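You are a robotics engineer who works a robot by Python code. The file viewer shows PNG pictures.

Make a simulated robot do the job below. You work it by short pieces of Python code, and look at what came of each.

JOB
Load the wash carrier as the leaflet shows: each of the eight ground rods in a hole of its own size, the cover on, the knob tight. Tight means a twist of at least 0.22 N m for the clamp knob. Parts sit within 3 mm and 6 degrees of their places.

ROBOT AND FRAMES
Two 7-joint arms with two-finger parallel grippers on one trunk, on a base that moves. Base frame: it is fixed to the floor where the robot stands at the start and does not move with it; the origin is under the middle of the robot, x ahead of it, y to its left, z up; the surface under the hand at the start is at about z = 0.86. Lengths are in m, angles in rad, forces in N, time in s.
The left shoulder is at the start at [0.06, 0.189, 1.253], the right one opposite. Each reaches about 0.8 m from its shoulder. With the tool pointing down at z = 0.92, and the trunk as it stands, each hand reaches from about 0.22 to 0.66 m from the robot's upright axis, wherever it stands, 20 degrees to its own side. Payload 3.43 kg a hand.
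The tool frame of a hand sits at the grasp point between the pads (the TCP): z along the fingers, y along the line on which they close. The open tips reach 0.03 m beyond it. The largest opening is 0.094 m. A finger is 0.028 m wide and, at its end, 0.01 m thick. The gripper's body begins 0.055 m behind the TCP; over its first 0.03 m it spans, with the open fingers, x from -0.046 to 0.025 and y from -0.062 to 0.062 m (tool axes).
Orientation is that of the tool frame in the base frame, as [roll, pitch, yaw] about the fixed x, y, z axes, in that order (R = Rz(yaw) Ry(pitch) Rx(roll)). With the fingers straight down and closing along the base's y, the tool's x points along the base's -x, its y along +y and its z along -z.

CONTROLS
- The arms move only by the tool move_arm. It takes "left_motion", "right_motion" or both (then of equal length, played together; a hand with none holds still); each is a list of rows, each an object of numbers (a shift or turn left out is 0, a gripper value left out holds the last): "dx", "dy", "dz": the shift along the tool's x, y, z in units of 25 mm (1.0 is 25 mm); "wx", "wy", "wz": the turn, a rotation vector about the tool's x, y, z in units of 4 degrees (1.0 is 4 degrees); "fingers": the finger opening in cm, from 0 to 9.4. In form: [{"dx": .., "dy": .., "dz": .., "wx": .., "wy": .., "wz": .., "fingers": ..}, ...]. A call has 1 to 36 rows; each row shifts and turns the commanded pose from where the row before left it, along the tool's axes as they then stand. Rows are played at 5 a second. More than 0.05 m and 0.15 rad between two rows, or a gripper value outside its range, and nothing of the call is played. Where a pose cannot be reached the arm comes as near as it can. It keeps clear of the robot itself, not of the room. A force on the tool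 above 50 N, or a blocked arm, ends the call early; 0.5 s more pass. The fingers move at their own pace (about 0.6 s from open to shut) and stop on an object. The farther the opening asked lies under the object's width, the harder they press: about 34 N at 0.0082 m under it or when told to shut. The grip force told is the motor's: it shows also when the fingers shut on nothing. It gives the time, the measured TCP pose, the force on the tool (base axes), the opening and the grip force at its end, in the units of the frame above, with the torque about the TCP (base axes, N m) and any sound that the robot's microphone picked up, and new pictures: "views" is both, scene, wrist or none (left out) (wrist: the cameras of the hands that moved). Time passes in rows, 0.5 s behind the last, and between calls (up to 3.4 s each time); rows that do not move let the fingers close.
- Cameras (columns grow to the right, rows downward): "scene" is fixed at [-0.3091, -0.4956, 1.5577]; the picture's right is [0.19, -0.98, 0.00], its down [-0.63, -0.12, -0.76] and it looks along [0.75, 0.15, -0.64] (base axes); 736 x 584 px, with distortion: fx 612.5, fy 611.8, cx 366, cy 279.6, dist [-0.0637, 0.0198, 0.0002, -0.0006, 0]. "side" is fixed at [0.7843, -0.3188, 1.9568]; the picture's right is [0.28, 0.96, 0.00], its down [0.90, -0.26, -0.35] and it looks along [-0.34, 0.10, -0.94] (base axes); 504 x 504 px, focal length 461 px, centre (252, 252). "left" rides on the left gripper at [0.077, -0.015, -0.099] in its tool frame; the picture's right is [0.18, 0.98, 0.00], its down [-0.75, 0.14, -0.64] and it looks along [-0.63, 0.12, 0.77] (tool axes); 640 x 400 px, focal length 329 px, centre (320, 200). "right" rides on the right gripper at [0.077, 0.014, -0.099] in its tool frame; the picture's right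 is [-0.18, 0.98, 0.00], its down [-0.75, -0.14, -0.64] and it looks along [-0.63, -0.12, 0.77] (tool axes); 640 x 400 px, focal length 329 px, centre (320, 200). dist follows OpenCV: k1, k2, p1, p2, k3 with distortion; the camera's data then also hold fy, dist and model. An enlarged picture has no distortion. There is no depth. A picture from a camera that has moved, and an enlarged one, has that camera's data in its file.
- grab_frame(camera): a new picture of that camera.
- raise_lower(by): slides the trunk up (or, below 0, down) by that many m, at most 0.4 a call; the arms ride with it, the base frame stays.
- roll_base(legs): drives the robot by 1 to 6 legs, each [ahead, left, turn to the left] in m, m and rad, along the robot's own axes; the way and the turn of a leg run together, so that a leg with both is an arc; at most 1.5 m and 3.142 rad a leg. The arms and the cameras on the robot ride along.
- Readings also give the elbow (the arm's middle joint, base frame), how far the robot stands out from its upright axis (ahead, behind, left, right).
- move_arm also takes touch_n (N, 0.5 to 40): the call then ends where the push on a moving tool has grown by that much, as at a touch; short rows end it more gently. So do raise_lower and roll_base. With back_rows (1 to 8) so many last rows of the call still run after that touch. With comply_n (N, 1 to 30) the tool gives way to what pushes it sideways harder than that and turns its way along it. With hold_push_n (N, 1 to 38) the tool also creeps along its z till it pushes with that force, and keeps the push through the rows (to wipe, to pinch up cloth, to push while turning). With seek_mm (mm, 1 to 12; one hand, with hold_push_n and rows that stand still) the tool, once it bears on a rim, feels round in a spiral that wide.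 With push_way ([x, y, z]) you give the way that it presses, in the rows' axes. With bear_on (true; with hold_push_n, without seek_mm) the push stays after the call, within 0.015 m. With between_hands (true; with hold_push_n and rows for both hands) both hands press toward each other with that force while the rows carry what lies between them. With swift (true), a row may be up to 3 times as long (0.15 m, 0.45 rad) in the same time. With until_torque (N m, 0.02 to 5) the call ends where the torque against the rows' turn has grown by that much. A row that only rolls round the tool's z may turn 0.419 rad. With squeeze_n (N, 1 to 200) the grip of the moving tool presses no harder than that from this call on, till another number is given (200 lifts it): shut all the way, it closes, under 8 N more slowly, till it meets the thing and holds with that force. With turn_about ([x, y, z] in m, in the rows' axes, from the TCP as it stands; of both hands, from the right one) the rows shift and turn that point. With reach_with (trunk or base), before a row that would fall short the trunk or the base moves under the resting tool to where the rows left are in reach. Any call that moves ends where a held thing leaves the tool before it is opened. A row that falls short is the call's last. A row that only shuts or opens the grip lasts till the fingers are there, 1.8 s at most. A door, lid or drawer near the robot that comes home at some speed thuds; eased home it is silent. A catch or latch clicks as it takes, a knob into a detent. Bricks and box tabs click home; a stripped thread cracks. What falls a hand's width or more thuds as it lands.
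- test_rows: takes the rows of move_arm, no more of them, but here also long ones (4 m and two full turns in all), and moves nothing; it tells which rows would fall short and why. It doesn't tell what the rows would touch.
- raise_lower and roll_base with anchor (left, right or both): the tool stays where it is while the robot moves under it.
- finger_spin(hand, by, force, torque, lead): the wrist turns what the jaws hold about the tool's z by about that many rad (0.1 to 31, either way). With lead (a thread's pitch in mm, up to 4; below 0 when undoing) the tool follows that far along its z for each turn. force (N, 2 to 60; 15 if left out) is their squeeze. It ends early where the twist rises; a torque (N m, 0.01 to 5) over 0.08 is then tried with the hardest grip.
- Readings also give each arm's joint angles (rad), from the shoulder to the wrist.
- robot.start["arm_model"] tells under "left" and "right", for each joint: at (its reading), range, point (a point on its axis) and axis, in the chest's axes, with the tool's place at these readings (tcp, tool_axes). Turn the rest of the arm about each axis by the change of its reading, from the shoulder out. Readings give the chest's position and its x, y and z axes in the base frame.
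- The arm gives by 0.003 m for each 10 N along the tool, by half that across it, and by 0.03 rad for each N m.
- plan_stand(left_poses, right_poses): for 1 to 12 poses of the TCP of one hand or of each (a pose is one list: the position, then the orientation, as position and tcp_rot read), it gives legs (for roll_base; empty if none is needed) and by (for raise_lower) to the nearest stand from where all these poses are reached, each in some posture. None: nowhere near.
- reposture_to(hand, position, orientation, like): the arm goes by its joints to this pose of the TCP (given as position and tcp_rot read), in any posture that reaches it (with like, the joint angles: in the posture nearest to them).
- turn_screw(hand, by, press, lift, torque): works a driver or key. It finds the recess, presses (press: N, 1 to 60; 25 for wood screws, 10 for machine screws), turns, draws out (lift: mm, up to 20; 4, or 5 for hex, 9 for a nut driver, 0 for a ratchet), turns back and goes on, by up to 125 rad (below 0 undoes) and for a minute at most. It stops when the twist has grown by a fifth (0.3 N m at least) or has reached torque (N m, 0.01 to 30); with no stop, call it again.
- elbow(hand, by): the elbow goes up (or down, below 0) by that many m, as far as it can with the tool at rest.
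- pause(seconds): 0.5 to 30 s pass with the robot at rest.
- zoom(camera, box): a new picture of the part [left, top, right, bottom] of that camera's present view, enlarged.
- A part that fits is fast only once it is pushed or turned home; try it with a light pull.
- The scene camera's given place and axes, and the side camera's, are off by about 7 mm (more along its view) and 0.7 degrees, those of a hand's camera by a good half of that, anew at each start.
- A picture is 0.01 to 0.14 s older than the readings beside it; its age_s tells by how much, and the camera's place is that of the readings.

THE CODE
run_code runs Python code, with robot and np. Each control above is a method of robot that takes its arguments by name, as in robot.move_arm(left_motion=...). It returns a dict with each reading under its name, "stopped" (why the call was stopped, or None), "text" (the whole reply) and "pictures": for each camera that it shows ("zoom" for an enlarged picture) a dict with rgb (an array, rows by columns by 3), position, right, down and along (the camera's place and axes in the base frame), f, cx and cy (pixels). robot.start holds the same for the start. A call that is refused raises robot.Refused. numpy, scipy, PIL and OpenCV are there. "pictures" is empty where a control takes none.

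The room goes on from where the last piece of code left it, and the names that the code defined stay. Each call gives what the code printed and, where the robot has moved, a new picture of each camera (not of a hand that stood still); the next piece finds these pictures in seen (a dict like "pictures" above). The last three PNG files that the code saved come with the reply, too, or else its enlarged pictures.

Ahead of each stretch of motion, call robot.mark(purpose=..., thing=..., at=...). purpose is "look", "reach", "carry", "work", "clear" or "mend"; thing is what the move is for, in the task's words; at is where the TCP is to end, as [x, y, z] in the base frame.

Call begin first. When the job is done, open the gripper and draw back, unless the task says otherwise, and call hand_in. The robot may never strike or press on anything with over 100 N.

Request:
begin()

```text
The code runs in /workdir/runs/start0.
time_s: 0.0
left_position: [0.5164, 0.2299, 1.0915]
left_tcp_rot: [3.14, 0.0, -3.141]
left_contact_force: [0.3, -0.3, -0.4]
left_wrist_torque: [0.01, 0.02, -0.01]
left_finger_gap: 0.0941
left_grip_force: 0.1
left_joint angles: [0.093, 0.691, 0.105, 1.55, 0.0, 0.796, -0.093]
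left_elbow: [0.2992, 0.2096, 1.4623]
right_position: [0.2379, -0.4984, 1.1062]
right_tcp_rot: [3.14, -0.001, -3.141]
right_contact_force: [-0.4, 0.7, -0.6]
right_wrist_torque: [-0.03, -0.02, 0.03]
right_finger_gap: 0.0939
right_grip_force: 0.1
right_joint angles: [1.051, 0.302, 0.34, 1.871, 0.0, 0.627, -1.052]
right_elbow: [0.1456, -0.3384, 1.5068]
trunk travel left (down, up): [-0.825, 0.165]
robot x, y, heading: [-0.0008, -0.0035, 0.004]
stands out: [0.562, 0.23, 0.292, 0.562]
chest position: [0.0024, -0.0012, 1.2533]
chest axes: [[1.0, 0.0, -0.0014], [0.0, 1.0, 0.0008], [0.0014, -0.0008, 1.0]]
at 0 s; pictures: scene, right, left, side
```

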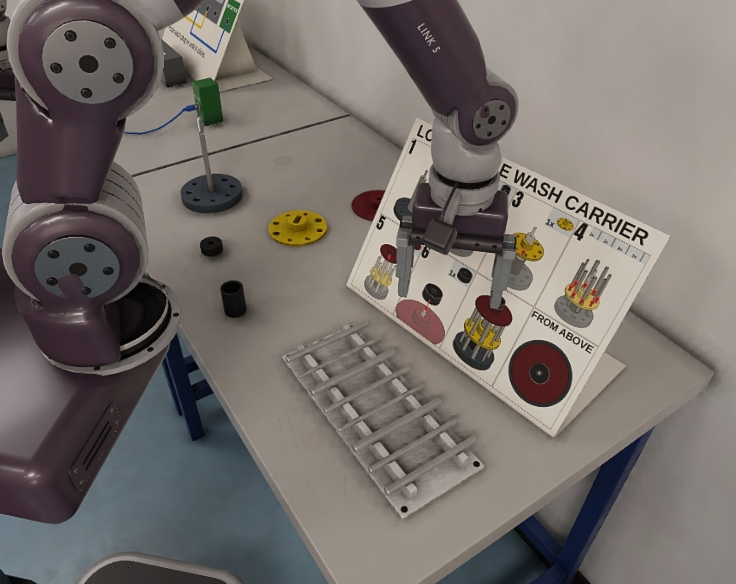

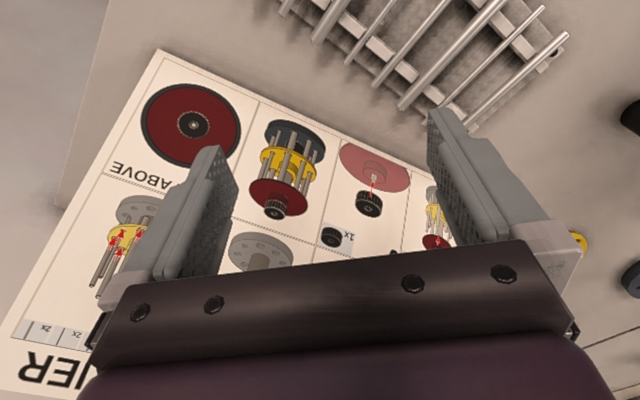

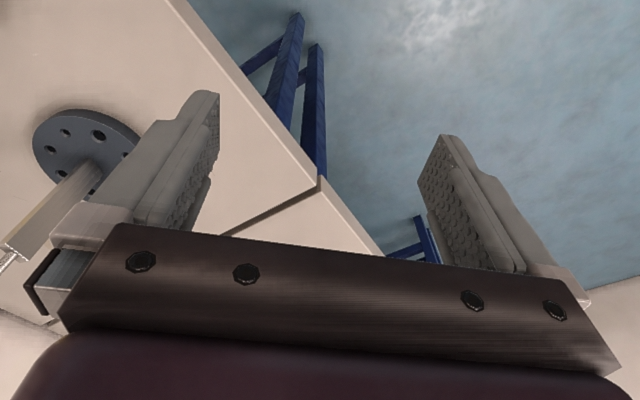

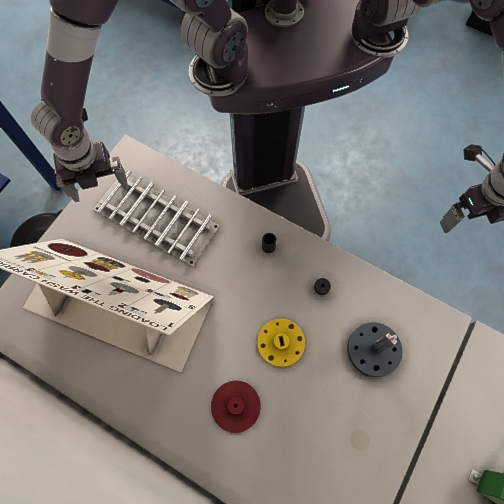

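```python
from PIL import Image
def sv(p,name):
    Image.fromarray(p['rgb']).save(name)
r=robot.zoom(camera='scene',box=[340,110,680,450]); sv(r['pictures']['zoom'],'a.png')
print({k:v for k,v in r['pictures']['zoom'].items() if k!='rgb'}, r['pictures']['zoom']['rgb'].shape)
r=robot.zoom(camera='side',box=[0,200,230,380]); sv(r['pictures']['zoom'],'b.png')
r=robot.zoom(camera='right',box=[0,40,460,400]); sv(r['pictures']['zoom'],'c.png')
print(robot.start.keys())
print(robot.start['arm_model'])
```

```text
{'position': array([-0.3091, -0.4956,  1.5577]), 'right': array([ 0.1917, -0.9814,  0.    ]), 'down': array([-0.6322, -0.1235, -0.7649]), 'along': array([ 0.7507,  0.1467, -0.6441]), 'f': 1026.2, 'cx': 121.0, 'cy': 290.5, 'age_s': 0.073} (582, 736, 3)
dict_keys(['stopped', 'text', 'time_s', 'left_position', 'left_tcp_rot', 'left_contact_force', 'left_wrist_torque', 'left_finger_gap', 'left_grip_force', 'left_joint angles', 'left_elbow', 'right_position', 'right_tcp_rot', 'right_contact_force', 'right_wrist_torque', 'right_finger_gap', 'right_grip_force', 'right_joint angles', 'right_elbow', 'trunk travel left (down, up)', 'robot x, y, heading', 'stands out', 'chest position', 'chest axes', 'pictures', 'arm_model'])
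{'left': {'at': [0.09233, 0.6915, 0.10472, 1.54915, 0.0, 0.79587, -0.09233], 'range': [[-2.25147, 2.25147], [-0.31416, 2.70526], [-0.45379, 1.65806], [0.03491, 2.56563], [-2.86234, 2.86234], [-2.00713, 0.95993], [-3.00197, 3.00197]], 'point': [[0.0584, 0.1897, -0.0997], [0.0582, 0.1898, 0.0003], [0.1589, 0.1992, 0.1228], [0.2959, 0.2119, 0.2092], [0.3817, 0.2199, 0.1736], [0.5128, 0.2319, 0.0451], [0.5129, 0.2318, -0.0249]], 'axis': [[-0.0014, 0.0008, 1.0], [-0.0921, 0.9957, -0.0009], [-0.0921, 0.9957, -0.0009], [-0.0921, 0.9957, -0.0009], [-0.7126, -0.0653, 0.6985], [-0.0921, 0.9957, -0.0009], [-0.0018, 0.0007, 1.0]], 'slides': [False, False, False, False, False, False, False], 'tcp': [0.5131, 0.2317, -0.1599], 'tool_axes': [[-1.0, 0.0001, -0.0018], [0.0001, 1.0, -0.0007], [0.0018, -0.0007, -1.0]]}, 'right': {'at': [1.05121, 0.30264, 0.34086, 1.87152, 0.00052, 0.6264, -1.05174], 'range': [[-2.25147, 2.25147], [-0.31416, 2.70526], [-0.45379, 1.65806], [0.03491, 2.56563], [-2.86234, 2.86234], [-2.00713, 0.95993], [-3.00197, 3.00197]], 'point': [[0.0584, -0.188, -0.0994], [0.0582, -0.1879, 0.0006], [0.0815, -0.2288, 0.1522], [0.1424, -0.3355, 0.2586], [0.1817, -0.404, 0.2089], [0.2354, -0.4977, 0.0601], [0.2355, -0.4978, -0.0099]], 'axis': [[0.0014, -0.0008, -1.0], [0.868, 0.4965, 0.0008], [0.868, 0.4965, 0.0008], [0.868, 0.4965, 0.0008], [0.2923, -0.5096, -0.8092], [0.8682, 0.4962, 0.0011], [0.0017, -0.0008, -1.0]], 'slides': [False, False, False, False, False, False, False], 'tcp': [0.2358, -0.4979, -0.1449], 'tool_axes': [[-1.0, -0.0001, -0.0017], [-0.0001, 1.0, -0.0008], [0.0017, -0.0008, -1.0]]}}
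at 0 s; pictures: a.png, b.png, c.png
```

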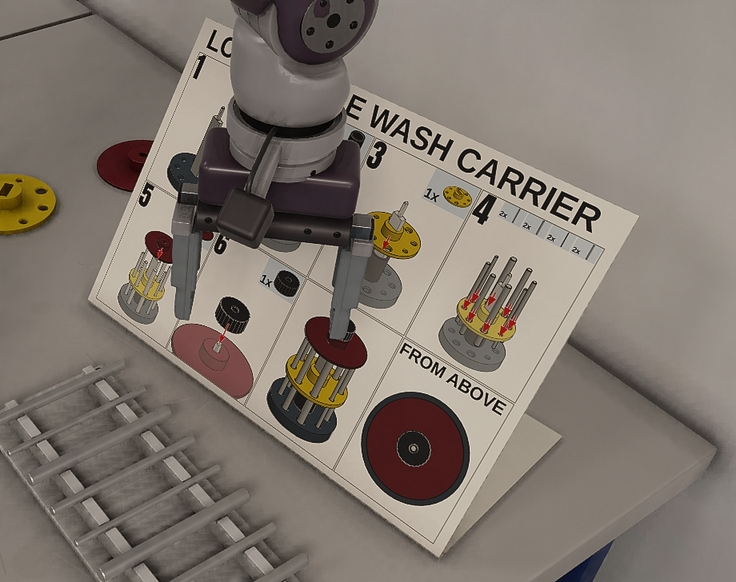

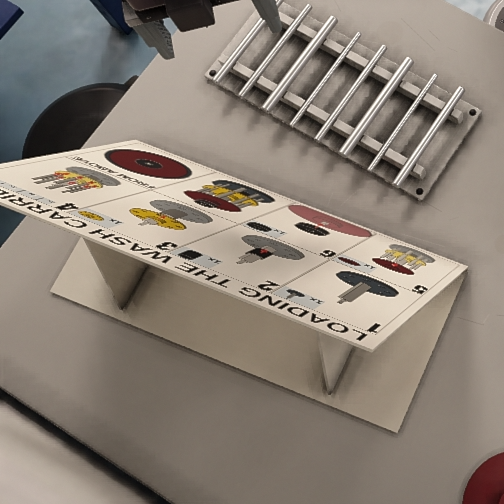

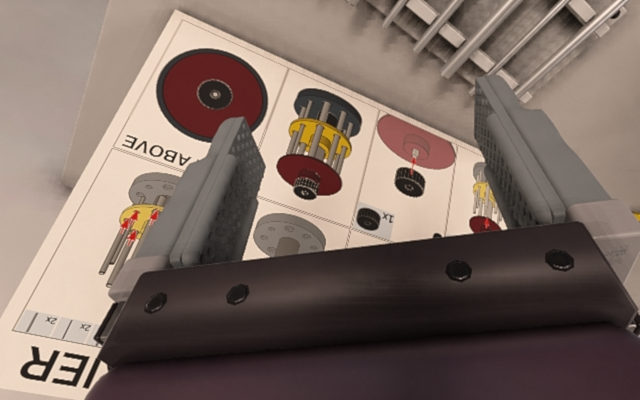

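```python
r=robot.zoom(camera='side',box=[80,240,220,340]); sv(r['pictures']['zoom'],'a.png')
r=robot.zoom(camera='scene',box=[480,170,670,340]); sv(r['pictures']['zoom'],'b.png')
r=robot.zoom(camera='scene',box=[160,90,400,330]); sv(r['pictures']['zoom'],'c.png')
```

```text
at 0 s; pictures: a.png, b.png, c.png
```

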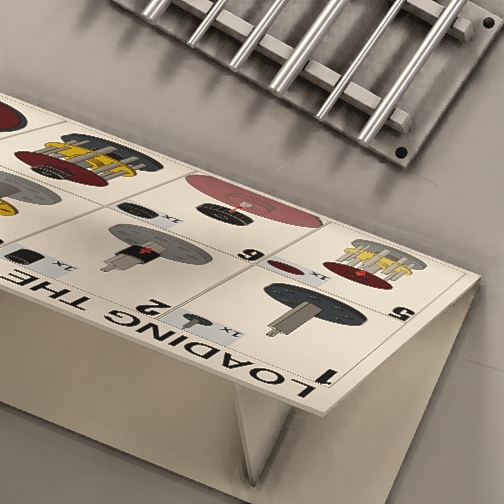

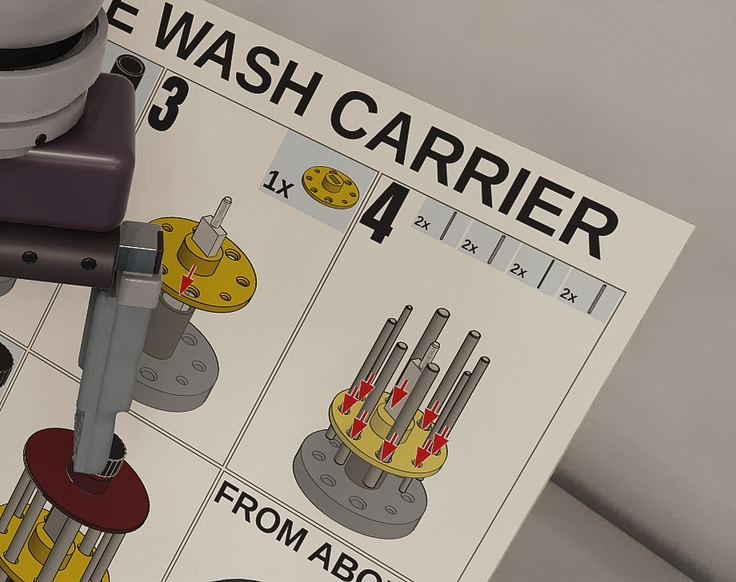

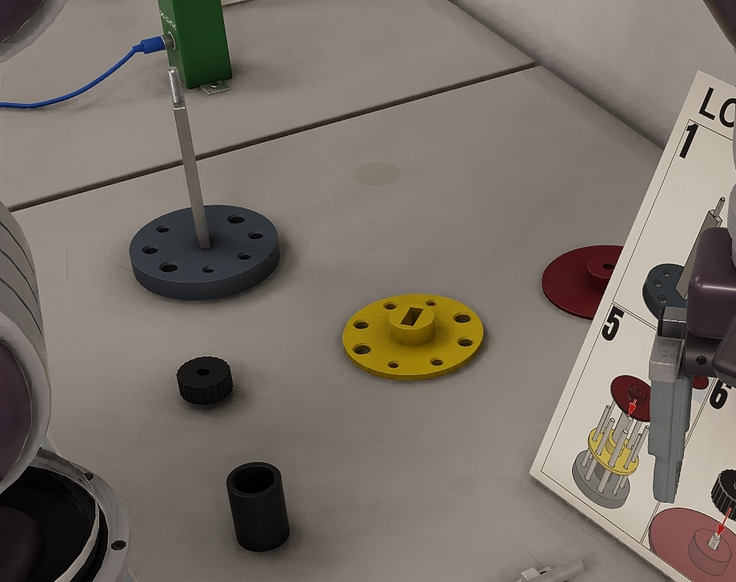

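```python
Z={}
r=robot.zoom(camera='side',box=[333,307,417,391]); Z['base_side']=r['pictures']['zoom']; sv(r['pictures']['zoom'],'a.png')
r=robot.zoom(camera='side',box=[240,300,324,384]); Z['yel_side']=r['pictures']['zoom']; sv(r['pictures']['zoom'],'b.png')
r=robot.zoom(camera='side',box=[90,155,230,275]); Z['rack_side']=r['pictures']['zoom']; sv(r['pictures']['zoom'],'c.png')
for k in Z: print(k,{kk:v for kk,v in Z[k].items() if kk!='rgb'})
```

```text
base_side {'position': array([ 0.7843, -0.3188,  1.9568]), 'right': array([0.2761, 0.9611, 0.    ]), 'down': array([ 0.9001, -0.2585, -0.3507]), 'along': array([-0.3371,  0.0968, -0.9365]), 'f': 2768.2, 'cx': -486.0, 'cy': -330.0, 'age_s': 0.116}
yel_side {'position': array([ 0.7843, -0.3188,  1.9568]), 'right': array([0.2761, 0.9611, 0.    ]), 'down': array([ 0.9001, -0.2585, -0.3507]), 'along': array([-0.3371,  0.0968, -0.9365]), 'f': 2768.2, 'cx': 72.0, 'cy': -288.0, 'age_s': 0.116}
rack_side {'position': array([ 0.7843, -0.3188,  1.9568]), 'right': array([0.2761, 0.9611, 0.    ]), 'down': array([ 0.9001, -0.2585, -0.3507]), 'along': array([-0.3371,  0.0968, -0.9365]), 'f': 1660.9, 'cx': 583.2, 'cy': 385.2, 'age_s': 0.116}
at 0 s; pictures: a.png, b.png, c.png
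```

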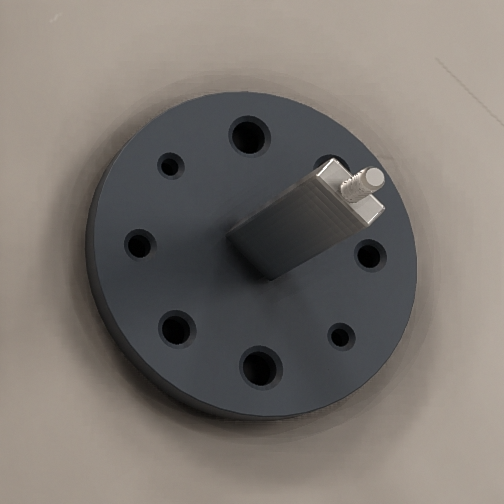

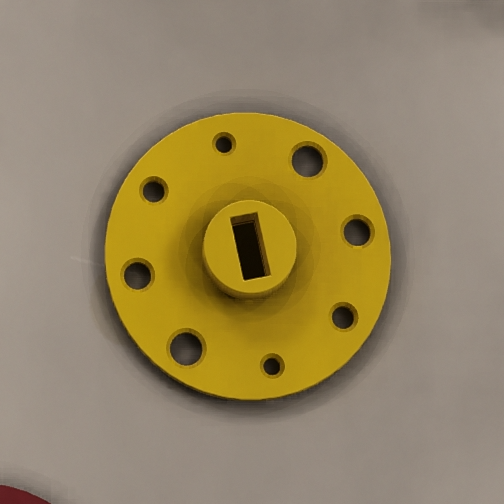

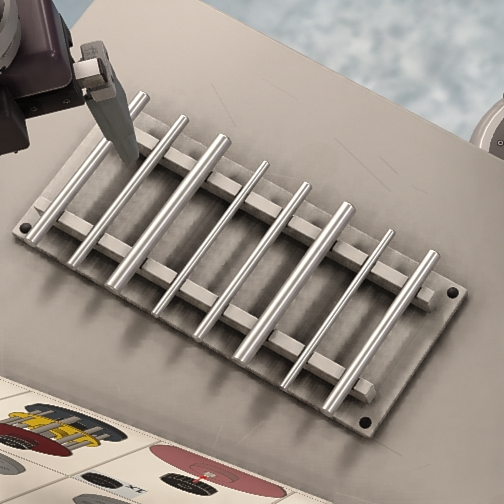

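```python
r=robot.zoom(camera='scene',box=[150,110,275,220]); Z['base_sc']=r['pictures']['zoom']; sv(r['pictures']['zoom'],'a.png')
r=robot.zoom(camera='scene',box=[237,180,360,277]); Z['yel_sc']=r['pictures']['zoom']; sv(r['pictures']['zoom'],'b.png')
r=robot.zoom(camera='scene',box=[270,310,500,525]); Z['rack_sc']=r['pictures']['zoom']; sv(r['pictures']['zoom'],'c.png')
for k in Z: print(k,{kk:v for kk,v in Z[k].items() if kk!='rgb'})
```

```text
base_side {'position': array([ 0.7843, -0.3188,  1.9568]), 'right': array([0.2761, 0.9611, 0.    ]), 'down': array([ 0.9001, -0.2585, -0.3507]), 'along': array([-0.3371,  0.0968, -0.9365]), 'f': 2768.2, 'cx': -486.0, 'cy': -330.0, 'age_s': 0.116}
yel_side {'position': array([ 0.7843, -0.3188,  1.9568]), 'right': array([0.2761, 0.9611, 0.    ]), 'down': array([ 0.9001, -0.2585, -0.3507]), 'along': array([-0.3371,  0.0968, -0.9365]), 'f': 2768.2, 'cx': 72.0, 'cy': -288.0, 'age_s': 0.116}
rack_side {'position': array([ 0.7843, -0.3188,  1.9568]), 'right': array([0.2761, 0.9611, 0.    ]), 'down': array([ 0.9001, -0.2585, -0.3507]), 'along': array([-0.3371,  0.0968, -0.9365]), 'f': 1660.9, 'cx': 583.2, 'cy': 385.2, 'age_s': 0.116}
base_sc {'position': array([-0.3091, -0.4956,  1.5577]), 'right': array([ 0.1917, -0.9814,  0.    ]), 'down': array([-0.6322, -0.1235, -0.7649]), 'along': array([ 0.7507,  0.1467, -0.6441]), 'f': 3182.1, 'cx': 1172.5, 'cy': 892.9, 'age_s': 0.073}
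yel_sc {'position': array([-0.3091, -0.4956,  1.5577]), 'right': array([ 0.1917, -0.9814,  0.    ]), 'down': array([-0.6322, -0.1235, -0.7649]), 'along': array([ 0.7507,  0.1467, -0.6441]), 'f': 3648.6, 'cx': 771.6, 'cy': 597.1, 'age_s': 0.073}
rack_sc {'position': array([-0.3091, -0.4956,  1.5577]), 'right': array([ 0.1917, -0.9814,  0.    ]), 'down': array([-0.6322, -0.1235, -0.7649]), 'along': array([ 0.7507,  0.1467, -0.6441]), 'f': 1633.4, 'cx': 316.2, 'cy': -81.3, 'age_s': 0.073}
at 0 s; pictures: a.png, b.png, c.png
```

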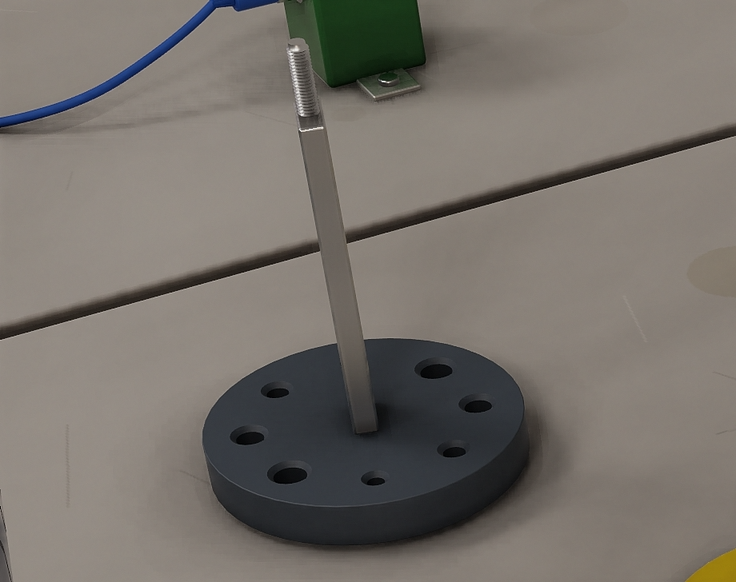

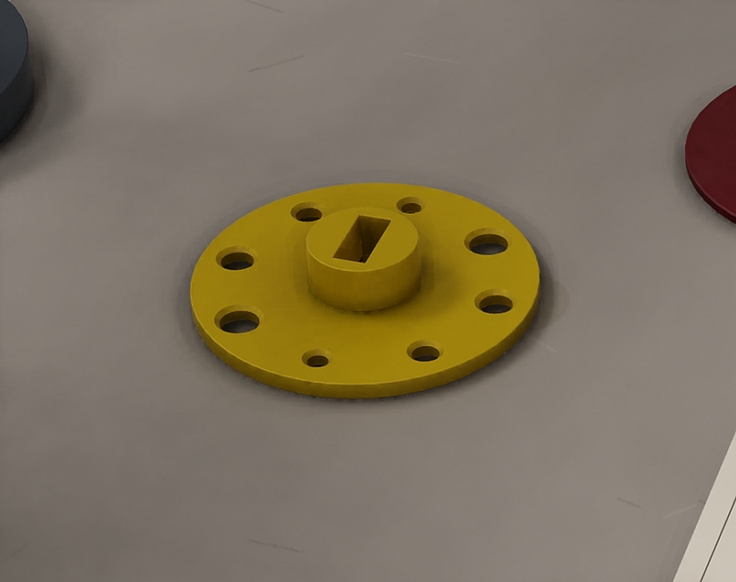

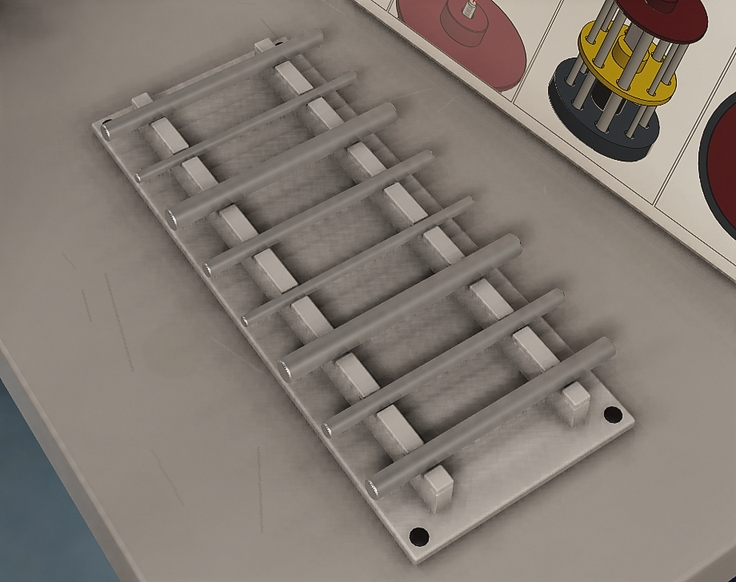

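```python
import cv2
from scipy.spatial.transform import Rotation as Rot
from scipy.optimize import least_squares
np.set_printoptions(precision=4,suppress=True,linewidth=150)
def ray(p,uv):
    u,v=uv
    if 'dist' in p and p['dist'] is not None:
        K=np.array([[p['f'],0,p['cx']],[0,p.get('fy',p['f']),p['cy']],[0,0,1]])
        x,y=cv2.undistortPoints(np.array([[[u,v]]],float),K,np.array(p['dist'],float))[0,0]
    else:
        x,y=(u-p['cx'])/p['f'],(v-p['cy'])/p['f']
    d=np.array(p['right'])*x+np.array(p['down'])*y+np.array(p['along'])
    return np.array(p['position'],float),d/np.linalg.norm(d)
def onz(p,uv,z):
    o,d=ray(p,uv); return o+d*(z-o[2])/d[2]
def tri(*obs):
    A=np.zeros((3,3));b=np.zeros(3)
    for p,uv in obs:
        o,d=ray(p,uv); M=np.eye(3)-np.outer(d,d); A+=M;b+=M@o
    X=np.linalg.solve(A,b)
    res=[np.linalg.norm(np.cross(X-ray(p,uv)[0],ray(p,uv)[1])) for p,uv in obs]
    return X,np.array(res)
def proj(p,X):
    X=np.array(X,float)-p['position']
    x=X@p['right'];y=X@p['down'];z=X@p['along']
    return np.stack([p['cx']+p['f']*x/z,p['cy']+p['f']*y/z],-1)
bs=[(248,135),(170,165),(139,244),(177,328),(261,367),(340,336),(370,255)]
bc=[(288,472),(374,478),(453,450),(475,403),(434,369),(276,390),(248,435)]
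# correspondences
for a,b in [((248,135),(288,472)),((170,165),(374,478)),((139,244),(453,450)),((177,328),(475,403)),((261,367),(434,369)),((370,255),(276,390)),((375,177),(297,42))]:
    print(tri((Z['base_side'],a),(Z['base_sc'],b)))
print('yel')
for a,b in [((224,143),(316,357)),((153,189),(424,350)),((137,274),(495,301)),((186,348),(487,241)),((272,365),(411,205)),((343,317),(308,212)),((357,231),(236,258)),((308,159),(238,319)),((250,246),(362,239))]:
    print(tri((Z['yel_side'],a),(Z['yel_sc'],b)))
print('rack')
for a,b in [((453,292),(107,125)),((25,228),(613,414)),((433,253),(107,131)),((329,410),(322,38)),((144,95),(374,489)),((32,243),(610,346))]:
    print(tri((Z['rack_side'],a),(Z['rack_sc'],b)))
print(robot.start['pictures'].keys(), robot.start['pictures']['scene'].keys())
```

```text
(array([0.658 , 0.0283, 0.8837]), array([0.0148, 0.0148]))
(array([ 0.6609, -0.0055,  0.8837]), array([0.0145, 0.0145]))
(array([ 0.6864, -0.0279,  0.8837]), array([0.0143, 0.0143]))
(array([ 0.7201, -0.0249,  0.8844]), array([0.0148, 0.0148]))
(array([0.7424, 0.0009, 0.8839]), array([0.015, 0.015]))
(array([0.7143, 0.057 , 0.8836]), array([0.0152, 0.0152]))
(array([0.7009, 0.0136, 1.043 ]), array([0.0141, 0.0141]))
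yel
(array([ 0.5817, -0.1869,  0.8697]), array([0.0123, 0.0123]))
(array([ 0.5918, -0.2193,  0.8701]), array([0.0121, 0.0121]))
(array([ 0.6221, -0.2348,  0.8702]), array([0.0121, 0.0121]))
(array([ 0.6544, -0.2243,  0.8704]), array([0.0125, 0.0125]))
(array([ 0.6696, -0.1942,  0.8705]), array([0.0126, 0.0126]))
(array([ 0.6594, -0.1618,  0.8699]), array([0.013, 0.013]))
(array([ 0.6291, -0.1463,  0.8697]), array([0.013, 0.013]))
(array([ 0.5968, -0.1566,  0.8694]), array([0.0125, 0.0125]))
(array([ 0.6258, -0.1907,  0.8857]), array([0.0124, 0.0124]))
rack
(array([ 0.2948, -0.2663,  0.8668]), array([0.0101, 0.0101]))
(array([ 0.1617, -0.5563,  0.8652]), array([0.0062, 0.0062]))
(array([ 0.2716, -0.2741,  0.8883]), array([0.0092, 0.0092]))
(array([ 0.3675, -0.3737,  0.8872]), array([0.0067, 0.0067]))
(array([ 0.0884, -0.4505,  0.8847]), array([0.0058, 0.0058]))
(array([ 0.186 , -0.5502,  0.8848]), array([0.0051, 0.0051]))
dict_keys(['scene', 'right', 'left', 'side']) dict_keys(['position', 'right', 'down', 'along', 'f', 'cx', 'cy', 'fy', 'dist', 'model', 'age_s', 'rgb'])
at 0 s; pictures: none, as the robot has not moved
```

```python
S=robot.start['pictures']
for n,uv in dict(corner=(127,135),edge2=(471,316),red=(236,405),knob=(322,286),sleeve=(269,240),leafL=(213,297),leafLb=(183,372)).items():
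    print(n,onz(S['side'],uv,0.86))
for n,uv in dict(e1=(330,583),e2=(180,335),e3=(135,174),far=(713,373),knob=(211,250),sleeve=(234,310),leafA=(347,287),leafB=(555,436)).items():
    print(n,onz(S['scene'],uv,0.86))
r=robot.zoom(camera='side',box=[180,80,360,260]); sv(r['pictures']['zoom'],'a.png')
r=robot.zoom(camera='side',box=[254,220,338,304]); Z['sk_side']=r['pictures']['zoom']; sv(r['pictures']['zoom'],'b.png')
r=robot.zoom(camera='side',box=[194,364,278,448]); Z['red_side']=r['pictures']['zoom']; sv(r['pictures']['zoom'],'c.png')
```

```text
corner [-0.0441 -0.4457  0.86  ]
edge2 [0.6939 0.2569 0.86  ]
red [ 0.7341 -0.342   0.86  ]
knob [ 0.5234 -0.064   0.86  ]
sleeve [ 0.37   -0.1545  0.86  ]
leafL [ 0.4762 -0.3297  0.86  ]
leafLb [ 0.6303 -0.4406  0.86  ]
e1 [-0.0236 -0.3987  0.86  ]
e2 [ 0.3112 -0.0702  0.86  ]
e3 [0.7674 0.245  0.86  ]
far [ 0.3884 -0.8984  0.86  ]
knob [ 0.5332 -0.0335  0.86  ]
sleeve [ 0.3841 -0.135   0.86  ]
leafA [ 0.478 -0.308  0.86 ]
leafB [ 0.2274 -0.6541  0.86  ]
at 0 s; pictures: a.png, b.png, c.png
```

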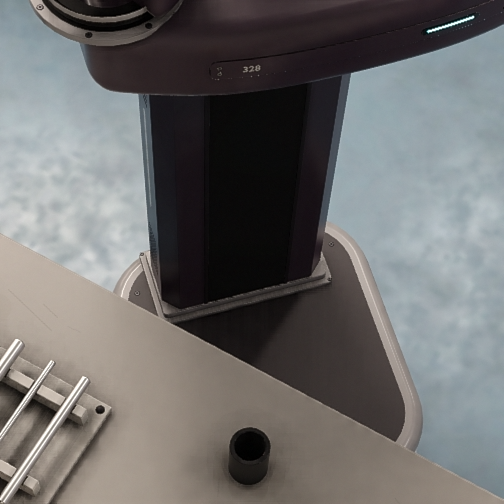

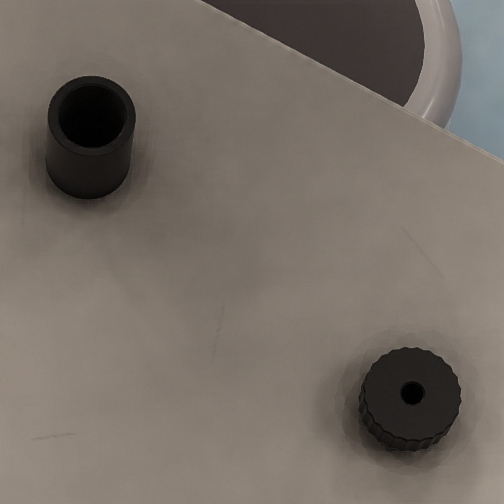

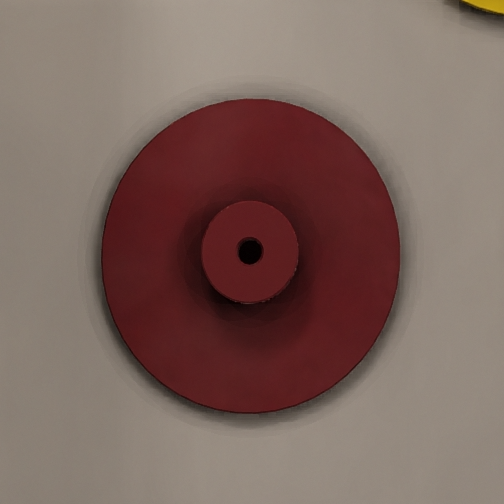

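```python
r=robot.zoom(camera='scene',box=[160,228,283,325]); Z['sk_sc']=r['pictures']['zoom']; sv(r['pictures']['zoom'],'a.png')
r=robot.zoom(camera='left',box=[0,90,200,290]); Z['base_L0']=r['pictures']['zoom']; sv(r['pictures']['zoom'],'b.png')
r=robot.zoom(camera='right',box=[270,0,590,200]); Z['rack_R0']=r['pictures']['zoom']; sv(r['pictures']['zoom'],'c.png')
print({k:v for k,v in Z['rack_R0'].items() if k!='rgb'})
print(robot.start['right_position'],robot.start['right_tcp_rot'],robot.start['right_joint angles'])
print(r.keys())
```

```text
{'position': array([ 0.1626, -0.4861,  1.2044]), 'right': array([0.1836, 0.983 , 0.0017]), 'down': array([ 0.755 , -0.1422,  0.6401]), 'along': array([ 0.6294, -0.1163, -0.7683]), 'f': 657.2, 'cx': 100.0, 'cy': 400.0, 'age_s': 0.038}
[0.2379, -0.4984, 1.1062] [3.14, -0.001, -3.141] [1.051, 0.302, 0.34, 1.871, 0.0, 0.627, -1.052]
dict_keys(['stopped', 'text', '2.00 times; it has an f, cx and cy of its own', 'pictures'])
at 0 s; pictures: a.png, b.png, c.png
```

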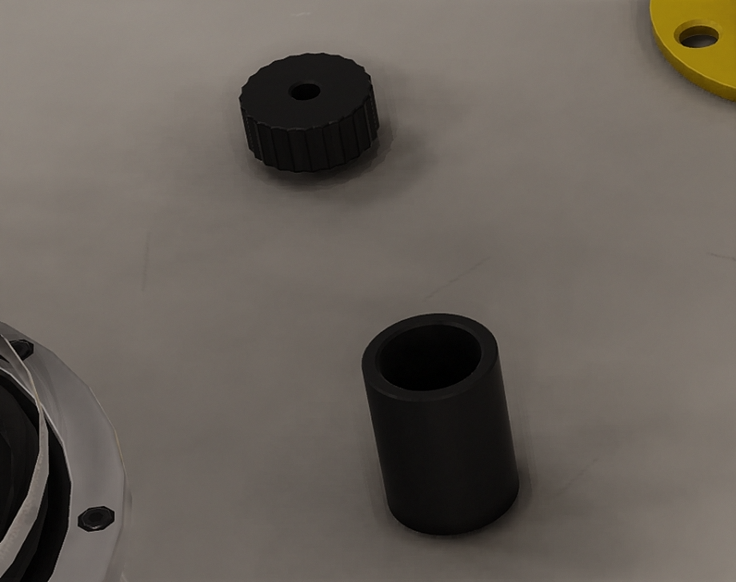

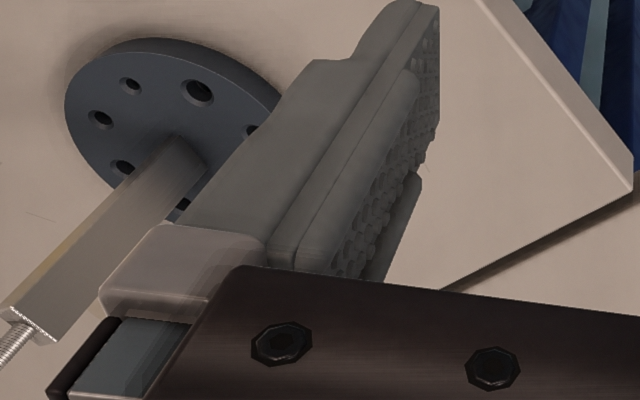

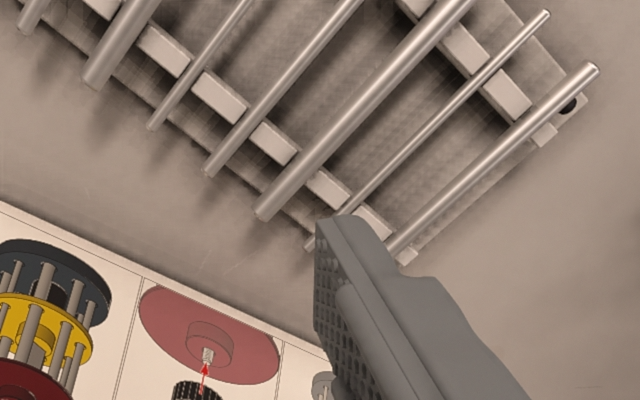

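```python
r=robot.zoom(camera='scene',box=[385,215,520,322]); Z['rf_sc']=r['pictures']['zoom']; sv(r['pictures']['zoom'],'a.png')
r=robot.zoom(camera='side',box=[52,130,136,214]); Z['rf_side']=r['pictures']['zoom']; sv(r['pictures']['zoom'],'b.png')
r=robot.zoom(camera='side',box=[420,160,504,244]); Z['lf_side']=r['pictures']['zoom']; sv(r['pictures']['zoom'],'c.png')
def pose(r,h):
    return np.array(r[h+'_position'],float),Rot.from_euler('xyz',r[h+'_tcp_rot']).as_matrix()
for h,k in [('right','rf_sc'),('right','rf_side'),('left','lf_side')]:
    p,R=pose(robot.start,h)
    for s in (1,-1):
        print(k,s,proj(Z[k],p+R@[0,s*0.047,0.03]),proj(Z[k],p+R@[0,s*0.057,0.03]))
```

```text
rf_sc 1 [177.562  429.2139] [132.3411 423.4013]
rf_sc -1 [611.6361 485.0095] [658.7937 491.0711]
rf_side 1 [426.5845 318.4292] [454.0075 311.6175]
rf_side -1 [166.214  383.1044] [138.236 390.054]
lf_side 1 [391.2988 324.0947] [416.8874 317.0369]
lf_side -1 [148.3214 391.1126] [122.2098 398.3147]
at 0 s; pictures: a.png, b.png, c.png
```

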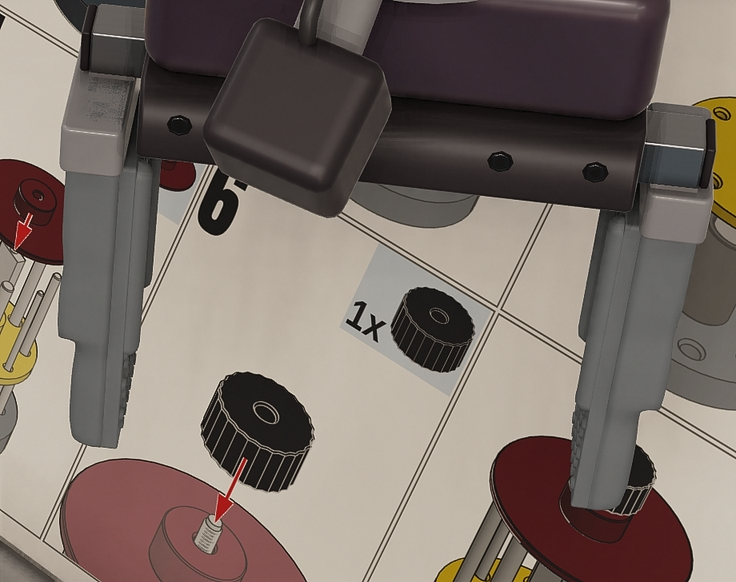

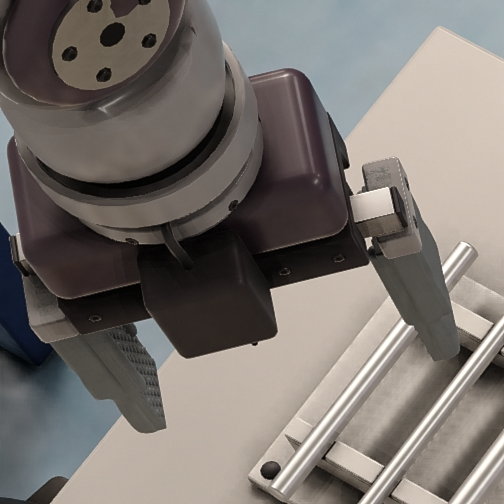

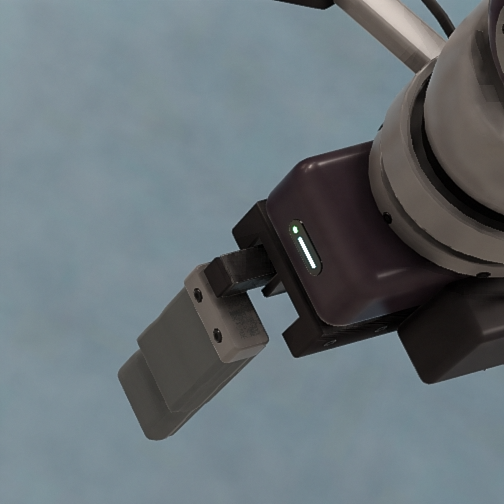

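```python
CAMS=['scene','side','left','right']
CORR={c:np.zeros(6) for c in CAMS}
def cor(p,cam,c=None):
    c=CORR[cam] if c is None else c
    R=np.array([p['right'],p['down'],p['along']],float).T
    u,s,vt=np.linalg.svd(R); R=u@vt
    R2=R@Rot.from_rotvec(c[3:]).as_matrix()
    q=dict(p); q['position']=np.array(p['position'])+R@c[:3]; q['right'],q['down'],q['along']=R2.T
    return q
def BA(obs,known,extra=None,x0=None,verbose=True,sig_t=dict(scene=.008,side=.008,left=.004,right=.004),sig_r=dict(scene=.012,side=.012,left=.007,right=.007)):
    # obs: (name,pic,cam,uv,sigma_px); known: name->(xyz,sigma)
    names=sorted({o[0] for o in obs}); idx={n:i for i,n in enumerate(names)}
    P0=[]
    for n in names:
        if n in known: P0.append(known[n][0]); continue
        oo=[(cor(o[1],o[2]),o[3]) for o in obs if o[0]==n]
        P0.append(tri(*oo)[0] if len(oo)>1 else onz(*oo[0],0.88))
    x=np.concatenate([np.concatenate([CORR[c] for c in CAMS]),np.ravel(P0)])
    pics={id(o[1]):(o[1],o[2]) for o in obs}
    def f(x):
        C={c:x[6*i:6*i+6] for i,c in enumerate(CAMS)}; P=x[24:].reshape(-1,3)
        pc={k:cor(p,c,C[c]) for k,(p,c) in pics.items()}
        r=[(proj(pc[id(p)],P[idx[n]])-uv)/s for n,p,c,uv,s in obs]
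        for c in CAMS: r+= [C[c][:3]/sig_t[c],C[c][3:]/sig_r[c]]
        for n,(X,s) in known.items():
            if n in idx: r.append((P[idx[n]]-X)/s)
        if extra: r.append(np.array(extra({n:P[idx[n]] for n in names})))
        return np.concatenate(r)
    s=least_squares(f,x,loss='soft_l1',f_scale=2,x_scale=0.01)
    C={c:s.x[6*i:6*i+6] for i,c in enumerate(CAMS)}; P={n:s.x[24:].reshape(-1,3)[idx[n]] for n in names}
    cov=np.linalg.inv(s.jac.T@s.jac); sd=np.sqrt(np.diag(cov))
    SD={n:sd[24:].reshape(-1,3)[idx[n]] for n in names}
    if verbose:
        for i,c in enumerate(CAMS): print(c,C[c],'sd',sd[6*i:6*i+6])
        rr=s.fun[:2*len(obs)].reshape(-1,2)
        print('rms',np.sqrt((rr**2).mean()),[(o[0],o[2],np.round(e*o[4],1)) for o,e in zip(obs,rr) if np.linalg.norm(e)>2.5])
    return C,P,SD
OBS=[];KN={}
def ob(n,key,cam,uv,s=1.5): OBS.append((n,Z[key],cam,np.array(uv,float),s))
# base holes b0..b7 ; b0 = small hole nearest robot's right
for n,a,b in [('b0',(170,165),(374,478)),('b1',(248,135),(288,472)),('b3',(370,255),(276,390)),('b5',(261,367),(434,369)),('b6',(177,328),(475,403)),('b7',(139,244),(453,450)),('stud',(375,177),(297,42))]:
    ob(n,'base_side','side',a);ob(n,'base_sc','scene',b)
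for n,a in [('b1',(198,91)),('b0',(131,85)),('b7',(101,119))]: ob(n,'base_L0','left',a)
ob('b4','base_side','side',(340,336)); ob('b2','base_sc','scene',(248,435))
for i,(a,b) in enumerate([((224,143),(316,357)),((308,159),(238,319)),((357,231),(236,258)),((343,317),(308,212)),((272,365),(411,205)),((186,348),(487,241)),((137,274),(495,301)),((153,189),(424,350))]):
    ob(f'y{i}','yel_side','side',a);ob(f'y{i}','yel_sc','scene',b)
ob('yhub','yel_side','side',(250,246));ob('yhub','yel_sc','scene',(362,239))
ob('knob','sk_side','side',(412,392));ob('knob','sk_sc','scene',(305,90))
ob('sleeve','sk_side','side',(92,116));ob('sleeve','sk_sc','scene',(430,357))
ob('s0','rack_side','side',(453,292));ob('s0','rack_sc','scene',(107,124),3);ob('s0','rack_R0','right',(567,104),3)
ob('s1','rack_side','side',(25,228));ob('s1','rack_sc','scene',(613,414))
nsc=[(107,131),(139,178),(172,219),(208,269),(245,321),(286,372),(328,430),(373,489)]
nsd=[(434,253),(391,231),(349,205),(308,185),(266,163),(225,138),(185,118),(145,95)]
fsd=[(328,411),(284,387),(240,359),(198,337),(156,314),(113,287),(73,264),(32,243)]
fsc=[(321,37),(353,76),(392,110),(430,155),(470,201),(517,243),(562,294),(610,346)]
for i in range(8):
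    ob(f'n{i}','rack_sc','scene',nsc[i],1); ob(f'n{i}','rack_side','side',nsd[i],1.5)
    ob(f'f{i}','rack_sc','scene',fsc[i],2.5); ob(f'f{i}','rack_side','side',fsd[i],1.5)
for n,a in dict(n0=(592,68),n1=(547,13),f1=(308,246),f2=(263,214),f3=(209,172),f4=(152,127),f5=(91,82),f6=(24,28)).items(): ob(n,'rack_R0','right',a,2)
p,R=pose(robot.start,'right')
for n,key,cam,uv,t in [('a','rf_sc','scene',(118,447),(.012,.047,.03)),('b','rf_sc','scene',(73,445),(.012,.056,.03)),('c','rf_sc','scene',(571,506),(.012,-.047,.03)),('d','rf_sc','scene',(618,509),(.012,-.056,.03)),
    ('e','rf_side','side',(433,360),(-.012,.047,.03)),('f','rf_side','side',(458,357),(-.012,.056,.03)),('g','rf_side','side',(166,428),(-.012,-.047,.03)),('h','rf_side','side',(138,433),(-.012,-.056,.03))]:
    ob('_r'+n,key,cam,uv,2);KN['_r'+n]=(p+R@t,.002)
p,R=pose(robot.start,'left')
for n,uv,t in [('a',(118,376),(.013,-.056,.03)),('b',(155,440),(-.013,-.056,.03))]:
    ob('_l'+n,'lf_side','side',uv,2);KN['_l'+n]=(p+R@t,.002)
def extra(P):
    r=[]
    zb=np.mean([P[f'b{i}'][2] for i in range(8)]); r+=[(P[f'b{i}'][2]-zb)/.0002 for i in range(8)]
    zy=np.mean([P[f'y{i}'][2] for i in range(8)]); r+=[(P[f'y{i}'][2]-zy)/.0002 for i in range(8)]
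    r+=[(P[f'n{i}'][2]-P[f'f{i}'][2])/.0003 for i in range(8)]
    c=np.mean([P[f'b{i}'] for i in range(8)],0); r+=list((P['stud']-c)[:2]/.0005)
    r+=[(P['s0'][2]-P['s1'][2])/.0005]
    return r
C,P,SD=BA(OBS,KN,extra); CORR.update(C)
for n in P:
    if n[0]!='_': print(n,P[n],SD[n])
```

```text
scene [-0.0041  0.0031  0.0147 -0.0014  0.0214  0.0034] sd [0.0024 0.0028 0.0029 0.0036 0.0027 0.0029]
side [-0.0004 -0.0055  0.0053 -0.0006 -0.0008  0.0002] sd [0.004  0.0034 0.0023 0.0033 0.0035 0.0023]
left [-0.0026  0.0036  0.0001 -0.0033 -0.0016 -0.0024] sd [0.0033 0.003  0.0035 0.0065 0.0058 0.0065]
right [-0.0019 -0.0002 -0.0084  0.0009  0.0013  0.0008] sd [0.0021 0.0021 0.0022 0.006  0.0056 0.0045]
rms 0.30623055411578964 []
b0 [ 0.6591 -0.0198  0.8819] [0.0014 0.0016 0.0027]
b1 [0.6566 0.0137 0.8819] [0.0015 0.0017 0.0027]
b2 [0.6792 0.0392 0.8818] [0.0018 0.0019 0.0027]
b3 [0.7126 0.0414 0.8819] [0.0016 0.0018 0.0027]
b4 [0.7378 0.019  0.8819] [0.0016 0.0019 0.0027]
b5 [ 0.7401 -0.014   0.8818] [0.0016 0.0018 0.0027]
b6 [ 0.7179 -0.0392  0.8819] [0.0015 0.0017 0.0027]
b7 [ 0.6842 -0.0421  0.8819] [0.0015 0.0016 0.0027]
f0 [ 0.3644 -0.3812  0.8891] [0.0014 0.0012 0.0018]
f1 [ 0.3378 -0.4057  0.8866] [0.0013 0.001  0.0017]
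f2 [ 0.312  -0.4302  0.8908] [0.0013 0.001  0.0017]
f3 [ 0.2864 -0.4551  0.8878] [0.0013 0.001  0.0017]
f4 [ 0.2603 -0.4798  0.8865] [0.0013 0.0011 0.0017]
f5 [ 0.2342 -0.5048  0.8898] [0.0013 0.0011 0.0017]
f6 [ 0.2081 -0.5292  0.8879] [0.0014 0.0012 0.0018]
f7 [ 0.1828 -0.5541  0.888 ] [0.0015 0.0013 0.0018]
knob [ 0.5223 -0.0679  0.8839] [0.0013 0.0013 0.0022]
n0 [ 0.2705 -0.2822  0.8892] [0.0012 0.001  0.0017]
n1 [ 0.244  -0.3067  0.8867] [0.0012 0.001  0.0017]
n2 [ 0.2172 -0.3313  0.8908] [0.0013 0.001  0.0017]
n3 [ 0.192  -0.3558  0.8878] [0.0013 0.001  0.0017]
n4 [ 0.1658 -0.3802  0.8865] [0.0013 0.001  0.0017]
n5 [ 0.139  -0.4053  0.8897] [0.0014 0.001  0.0017]
n6 [ 0.1135 -0.4298  0.8878] [0.0014 0.001  0.0018]
n7 [ 0.0877 -0.4543  0.888 ] [0.0014 0.0011 0.0018]
s0 [ 0.2934 -0.2757  0.8681] [0.0014 0.0012 0.0018]
s1 [ 0.1588 -0.5599  0.8681] [0.0015 0.0013 0.0018]
sleeve [ 0.3824 -0.1608  0.9107] [0.0012 0.001  0.0018]
stud [ 0.6987 -0.0002  1.0391] [0.0014 0.0017 0.0023]
y0 [ 0.5788 -0.1985  0.868 ] [0.0012 0.0012 0.0022]
y1 [ 0.5939 -0.1687  0.868 ] [0.0013 0.0013 0.0022]
y2 [ 0.6262 -0.1587  0.868 ] [0.0013 0.0013 0.0022]
y3 [ 0.6562 -0.1743  0.8679] [0.0014 0.0014 0.0022]
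y4 [ 0.6662 -0.2064  0.868 ] [0.0014 0.0014 0.0022]
y5 [ 0.6508 -0.236   0.868 ] [0.0013 0.0013 0.0022]
y6 [ 0.6185 -0.2462  0.868 ] [0.0013 0.0012 0.0022]
y7 [ 0.5885 -0.2306  0.868 ] [0.0012 0.0012 0.0022]
yhub [ 0.6225 -0.2025  0.8835] [0.0013 0.0013 0.0022]
at 0 s; pictures: none, as the robot has not moved
```

```python
AM=robot.start['arm_model']
def rodr(a,t):
    K=np.array([[0,-a[2],a[1]],[a[2],0,-a[0]],[-a[1],a[0],0]]); return np.eye(3)+np.sin(t)*K+(1-np.cos(t))*K@K
MOD={}
for h in AM:
    m=AM[h]; ax=np.array(m['axis']); ax/=np.linalg.norm(ax,axis=1)[:,None]
    T=np.array(m['tool_axes']).T; u,s,vt=np.linalg.svd(T)
    MOD[h]=dict(ax=ax,pt=np.array(m['point']),at=np.array(m['at']),rng=np.array(m['range']),tcp=np.array(m['tcp']),R=u@vt)
def fk(h,q,full=False):
    m=MOD[h]; R=np.eye(3); t=np.zeros(3); pts=[];axs=[]
    for i in range(7):
        pts.append(R@m['pt'][i]+t); axs.append(R@m['ax'][i])
        Ri=rodr(m['ax'][i],q[i]-m['at'][i]); t=t+R@(m['pt'][i]-Ri@m['pt'][i]); R=R@Ri
    p=R@m['tcp']+t; RR=R@m['R']
    return (p,RR,np.array(pts),np.array(axs)) if full else (p,RR)
QN=np.array([0,0.5,0.22,1.7,0,0,0])
def ik(h,p,R,q0,it=60,lim=True):
    q=np.array(q0,float); m=MOD[h]
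    for k in range(it):
        pp,RR,pts,axs=fk(h,q,True)
        e=np.concatenate([p-pp,0.2*Rot.from_matrix(R@RR.T).as_rotvec()])
        J=np.vstack([np.cross(axs,pp-pts).T,0.2*axs.T])
        Jp=J.T@np.linalg.inv(J@J.T+1e-5*np.eye(6))
        g=np.zeros(7); g[2]=(np.clip(0.1+0.73*(q[3]-1.55),-0.2,1.0)-q[2])
        dq=Jp@e+(np.eye(7)-Jp@J)@g*(0.5 if k<it-8 else 0)
        n=np.abs(dq).max()
        q=q+dq*min(1,0.3/max(n,1e-9))
        if lim: q=np.clip(q,m['rng'][:,0],m['rng'][:,1])
        if n<1e-4: break
    return q,np.linalg.norm(e)
AZ=np.radians(-46.4); V=np.array([np.cos(AZ),np.sin(AZ),0]); U=np.array([-np.sin(AZ),np.cos(AZ),0]); UP=np.array([0,0,1.])
def Rz(a): return rodr(UP,a)
def tochest(st,p,R):
    c=st[0]*U+st[1]*V+UP*st[3]; Rc=Rz(st[2]); return Rc.T@(p-c),Rc.T@R
def Rxz(x,z): return np.array([x,np.cross(z,x),z]).T
def Rpick(al,az=AZ):
    d=np.array([np.cos(az),np.sin(az),0]); return Rxz(d*np.sin(al)+UP*np.cos(al),d*np.cos(al)-UP*np.sin(al))
def Rins(al,az):
    d=np.array([np.cos(az),np.sin(az),0]); return Rxz(-d*np.cos(al)-UP*np.sin(al),d*np.sin(al)-UP*np.cos(al))
def allik(h,p,R):
    out=[]
    for q5,q6,q7 in [(0,-1,2.5),(0,-1,-2.5),(0,.6,0),(0,-.8,0),(2,-.8,2),(-2,-.8,-2),(2,-.8,-2),(-2,-.8,2),(1.5,.6,-1.5),(-1.5,.6,1.5)]:
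        w=p-0.205*R[:,2]-MOD[h]['pt'][0]; a=np.arctan2(w[1],w[0])*(1 if h=='left' else -1)
        q,e=ik(h,p,R,[a,.5,.2,1.7,q5,q6,q7])
        if e<1e-3 and not any(np.abs(q-o).max()<.25 for o in out): out.append(q)
    return out
st=(0.32,-0.02,AZ-np.radians(10),1.253)
for al in np.radians([30,45]):
    print('alpha',np.degrees(al))
    for i in (0,3,7):
        R=Rpick(al); g=P[f'n{i}']+V*0.007
        print(' pick',i,[np.round(np.degrees(q)) for q in allik('right',*tochest(st,g-0.022*R[:,2],R))])
    for hb in ('b1','b5'):
      for az in (-60,-35,-10,15,40):
        R=Rins(al,np.radians(az)); g=P[hb]+UP*0.12
        print(' ins',hb,az,[np.round(np.degrees(q)) for q in allik('right',*tochest(st,g-0.022*R[:,2],R))])
```

```text
alpha 29.999999999999996
 pick 0 [array([ 22.,  71.,  22., 111., -28., -80., 168.])]
 pick 3 []
 pick 7 [array([  52.,   84.,    0.,   81.,  -71.,  -54., -164.]), array([ 53.,  84.,   0.,  81., 109.,  54.,  16.])]
 ins b1 -60 [array([-60.,  64.,  -3.,  77., -46.,  38.,  99.]), array([-60.,  64.,  -3.,  77., 134., -38., -81.])]
 ins b1 -35 [array([-56.,  55.,   3.,  86., -59.,  19.,  88.]), array([-56.,  55.,   3.,  86., 121., -19., -92.])]
 ins b1 -10 [array([-50.,  52.,   6.,  89., -32.,   3.,  35.]), array([ -50.,   52.,    6.,   89.,  148.,   -3., -145.])]
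 ins b1 15 [array([ -44.,   54.,    4.,   87., -119.,  -15.,   96.]), array([-44.,  54.,   4.,  87.,  61.,  15., -84.])]
 ins b1 40 [array([ -40.,   61.,   -1.,   79., -130.,  -33.,   83.]), array([-40.,  61.,  -1.,  79.,  49.,  33., -97.])]
 ins b5 -60 [array([ -57.,   91.,  -11.,   28.,  150.,  -60., -108.])]
 ins b5 -35 [array([ -53.,   77.,  -11.,   60.,  151.,  -32., -126.]), array([-53.,  77., -11.,  60., -29.,  32.,  54.])]
 ins b5 -10 [array([-48.,  73., -10.,  67.,  -2.,  21.,   4.])]
 ins b5 15 [array([ -43.,   76.,  -11.,   62., -152.,  -30.,  130.]), array([-43.,  76., -11.,  62.,  28.,  30., -50.])]
 ins b5 40 [array([ -40.,   87.,  -11.,   36., -149.,  -55.,  108.]), array([-40.,  87., -11.,  36.,  31.,  55., -72.])]
alpha 45.0
 pick 0 [array([ 18.,  60.,  23., 112., -23., -58., 172.])]
 pick 3 [array([ 35.,  63.,  16., 103., 137.,  47.,  -2.])]
 pick 7 [array([  48.,   76.,    1.,   83.,  -79.,  -38., -152.]), array([ 48.,  76.,   1.,  83., 101.,  38.,  28.])]
 ins b1 -60 [array([-65.,  64.,  -1.,  80., 107., -43., -52.]), array([-65.,  64.,  -1.,  80., -73.,  43., 128.])]
 ins b1 -35 [array([-59.,  54.,   8.,  92.,  66., -29., -34.]), array([ -59.,   54.,    8.,   92., -114.,   29.,  146.])]
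 ins b1 -10 [array([-51.,  50.,  12.,  97.,   7., -24.,  -4.]), array([-51.,  18.,  85.,  33.,  64.,  -3., -61.])]
 ins b1 15 [array([-41.,  52.,  10.,  94., -52., -27.,  27.]), array([ -41.,   52.,   10.,   94.,  128.,   27., -153.])]
 ins b1 40 [array([-35.,  61.,   2.,  84., -99., -39.,  49.]), array([ -35.,   61.,    2.,   84.,   81.,   39., -131.])]
 ins b5 -60 [array([-61.,  85., -11.,  48., -56.,  50.,  99.]), array([-61.,  85., -11.,  48., 124., -50., -81.])]
 ins b5 -35 [array([-56.,  71.,  -6.,  73., -85.,  24., 110.]), array([-56.,  71.,  -6.,  73.,  95., -24., -70.])]
 ins b5 -10 [array([-48.,  48.,  41.,  46., -84.,   1.,  86.]), array([-48.,  66.,  -2.,  79.,  10.,  -8.,  -8.]), array([ -48.,   49.,   38.,   49., -126.,    2.,  128.]), array([-48.,  48.,  40.,  47.,  81.,  -1., -79.])]
 ins b5 15 [array([-41.,  70.,  -5.,  74., -90., -21.,  67.]), array([ -41.,   70.,   -5.,   74.,   90.,   21., -112.])]
 ins b5 40 [array([ -36.,   83.,  -11.,   53., -122.,  -47.,   80.]), array([ -36.,   83.,  -11.,   53.,   58.,   47., -100.])]
at 0 s; pictures: none, as the robot has not moved
```

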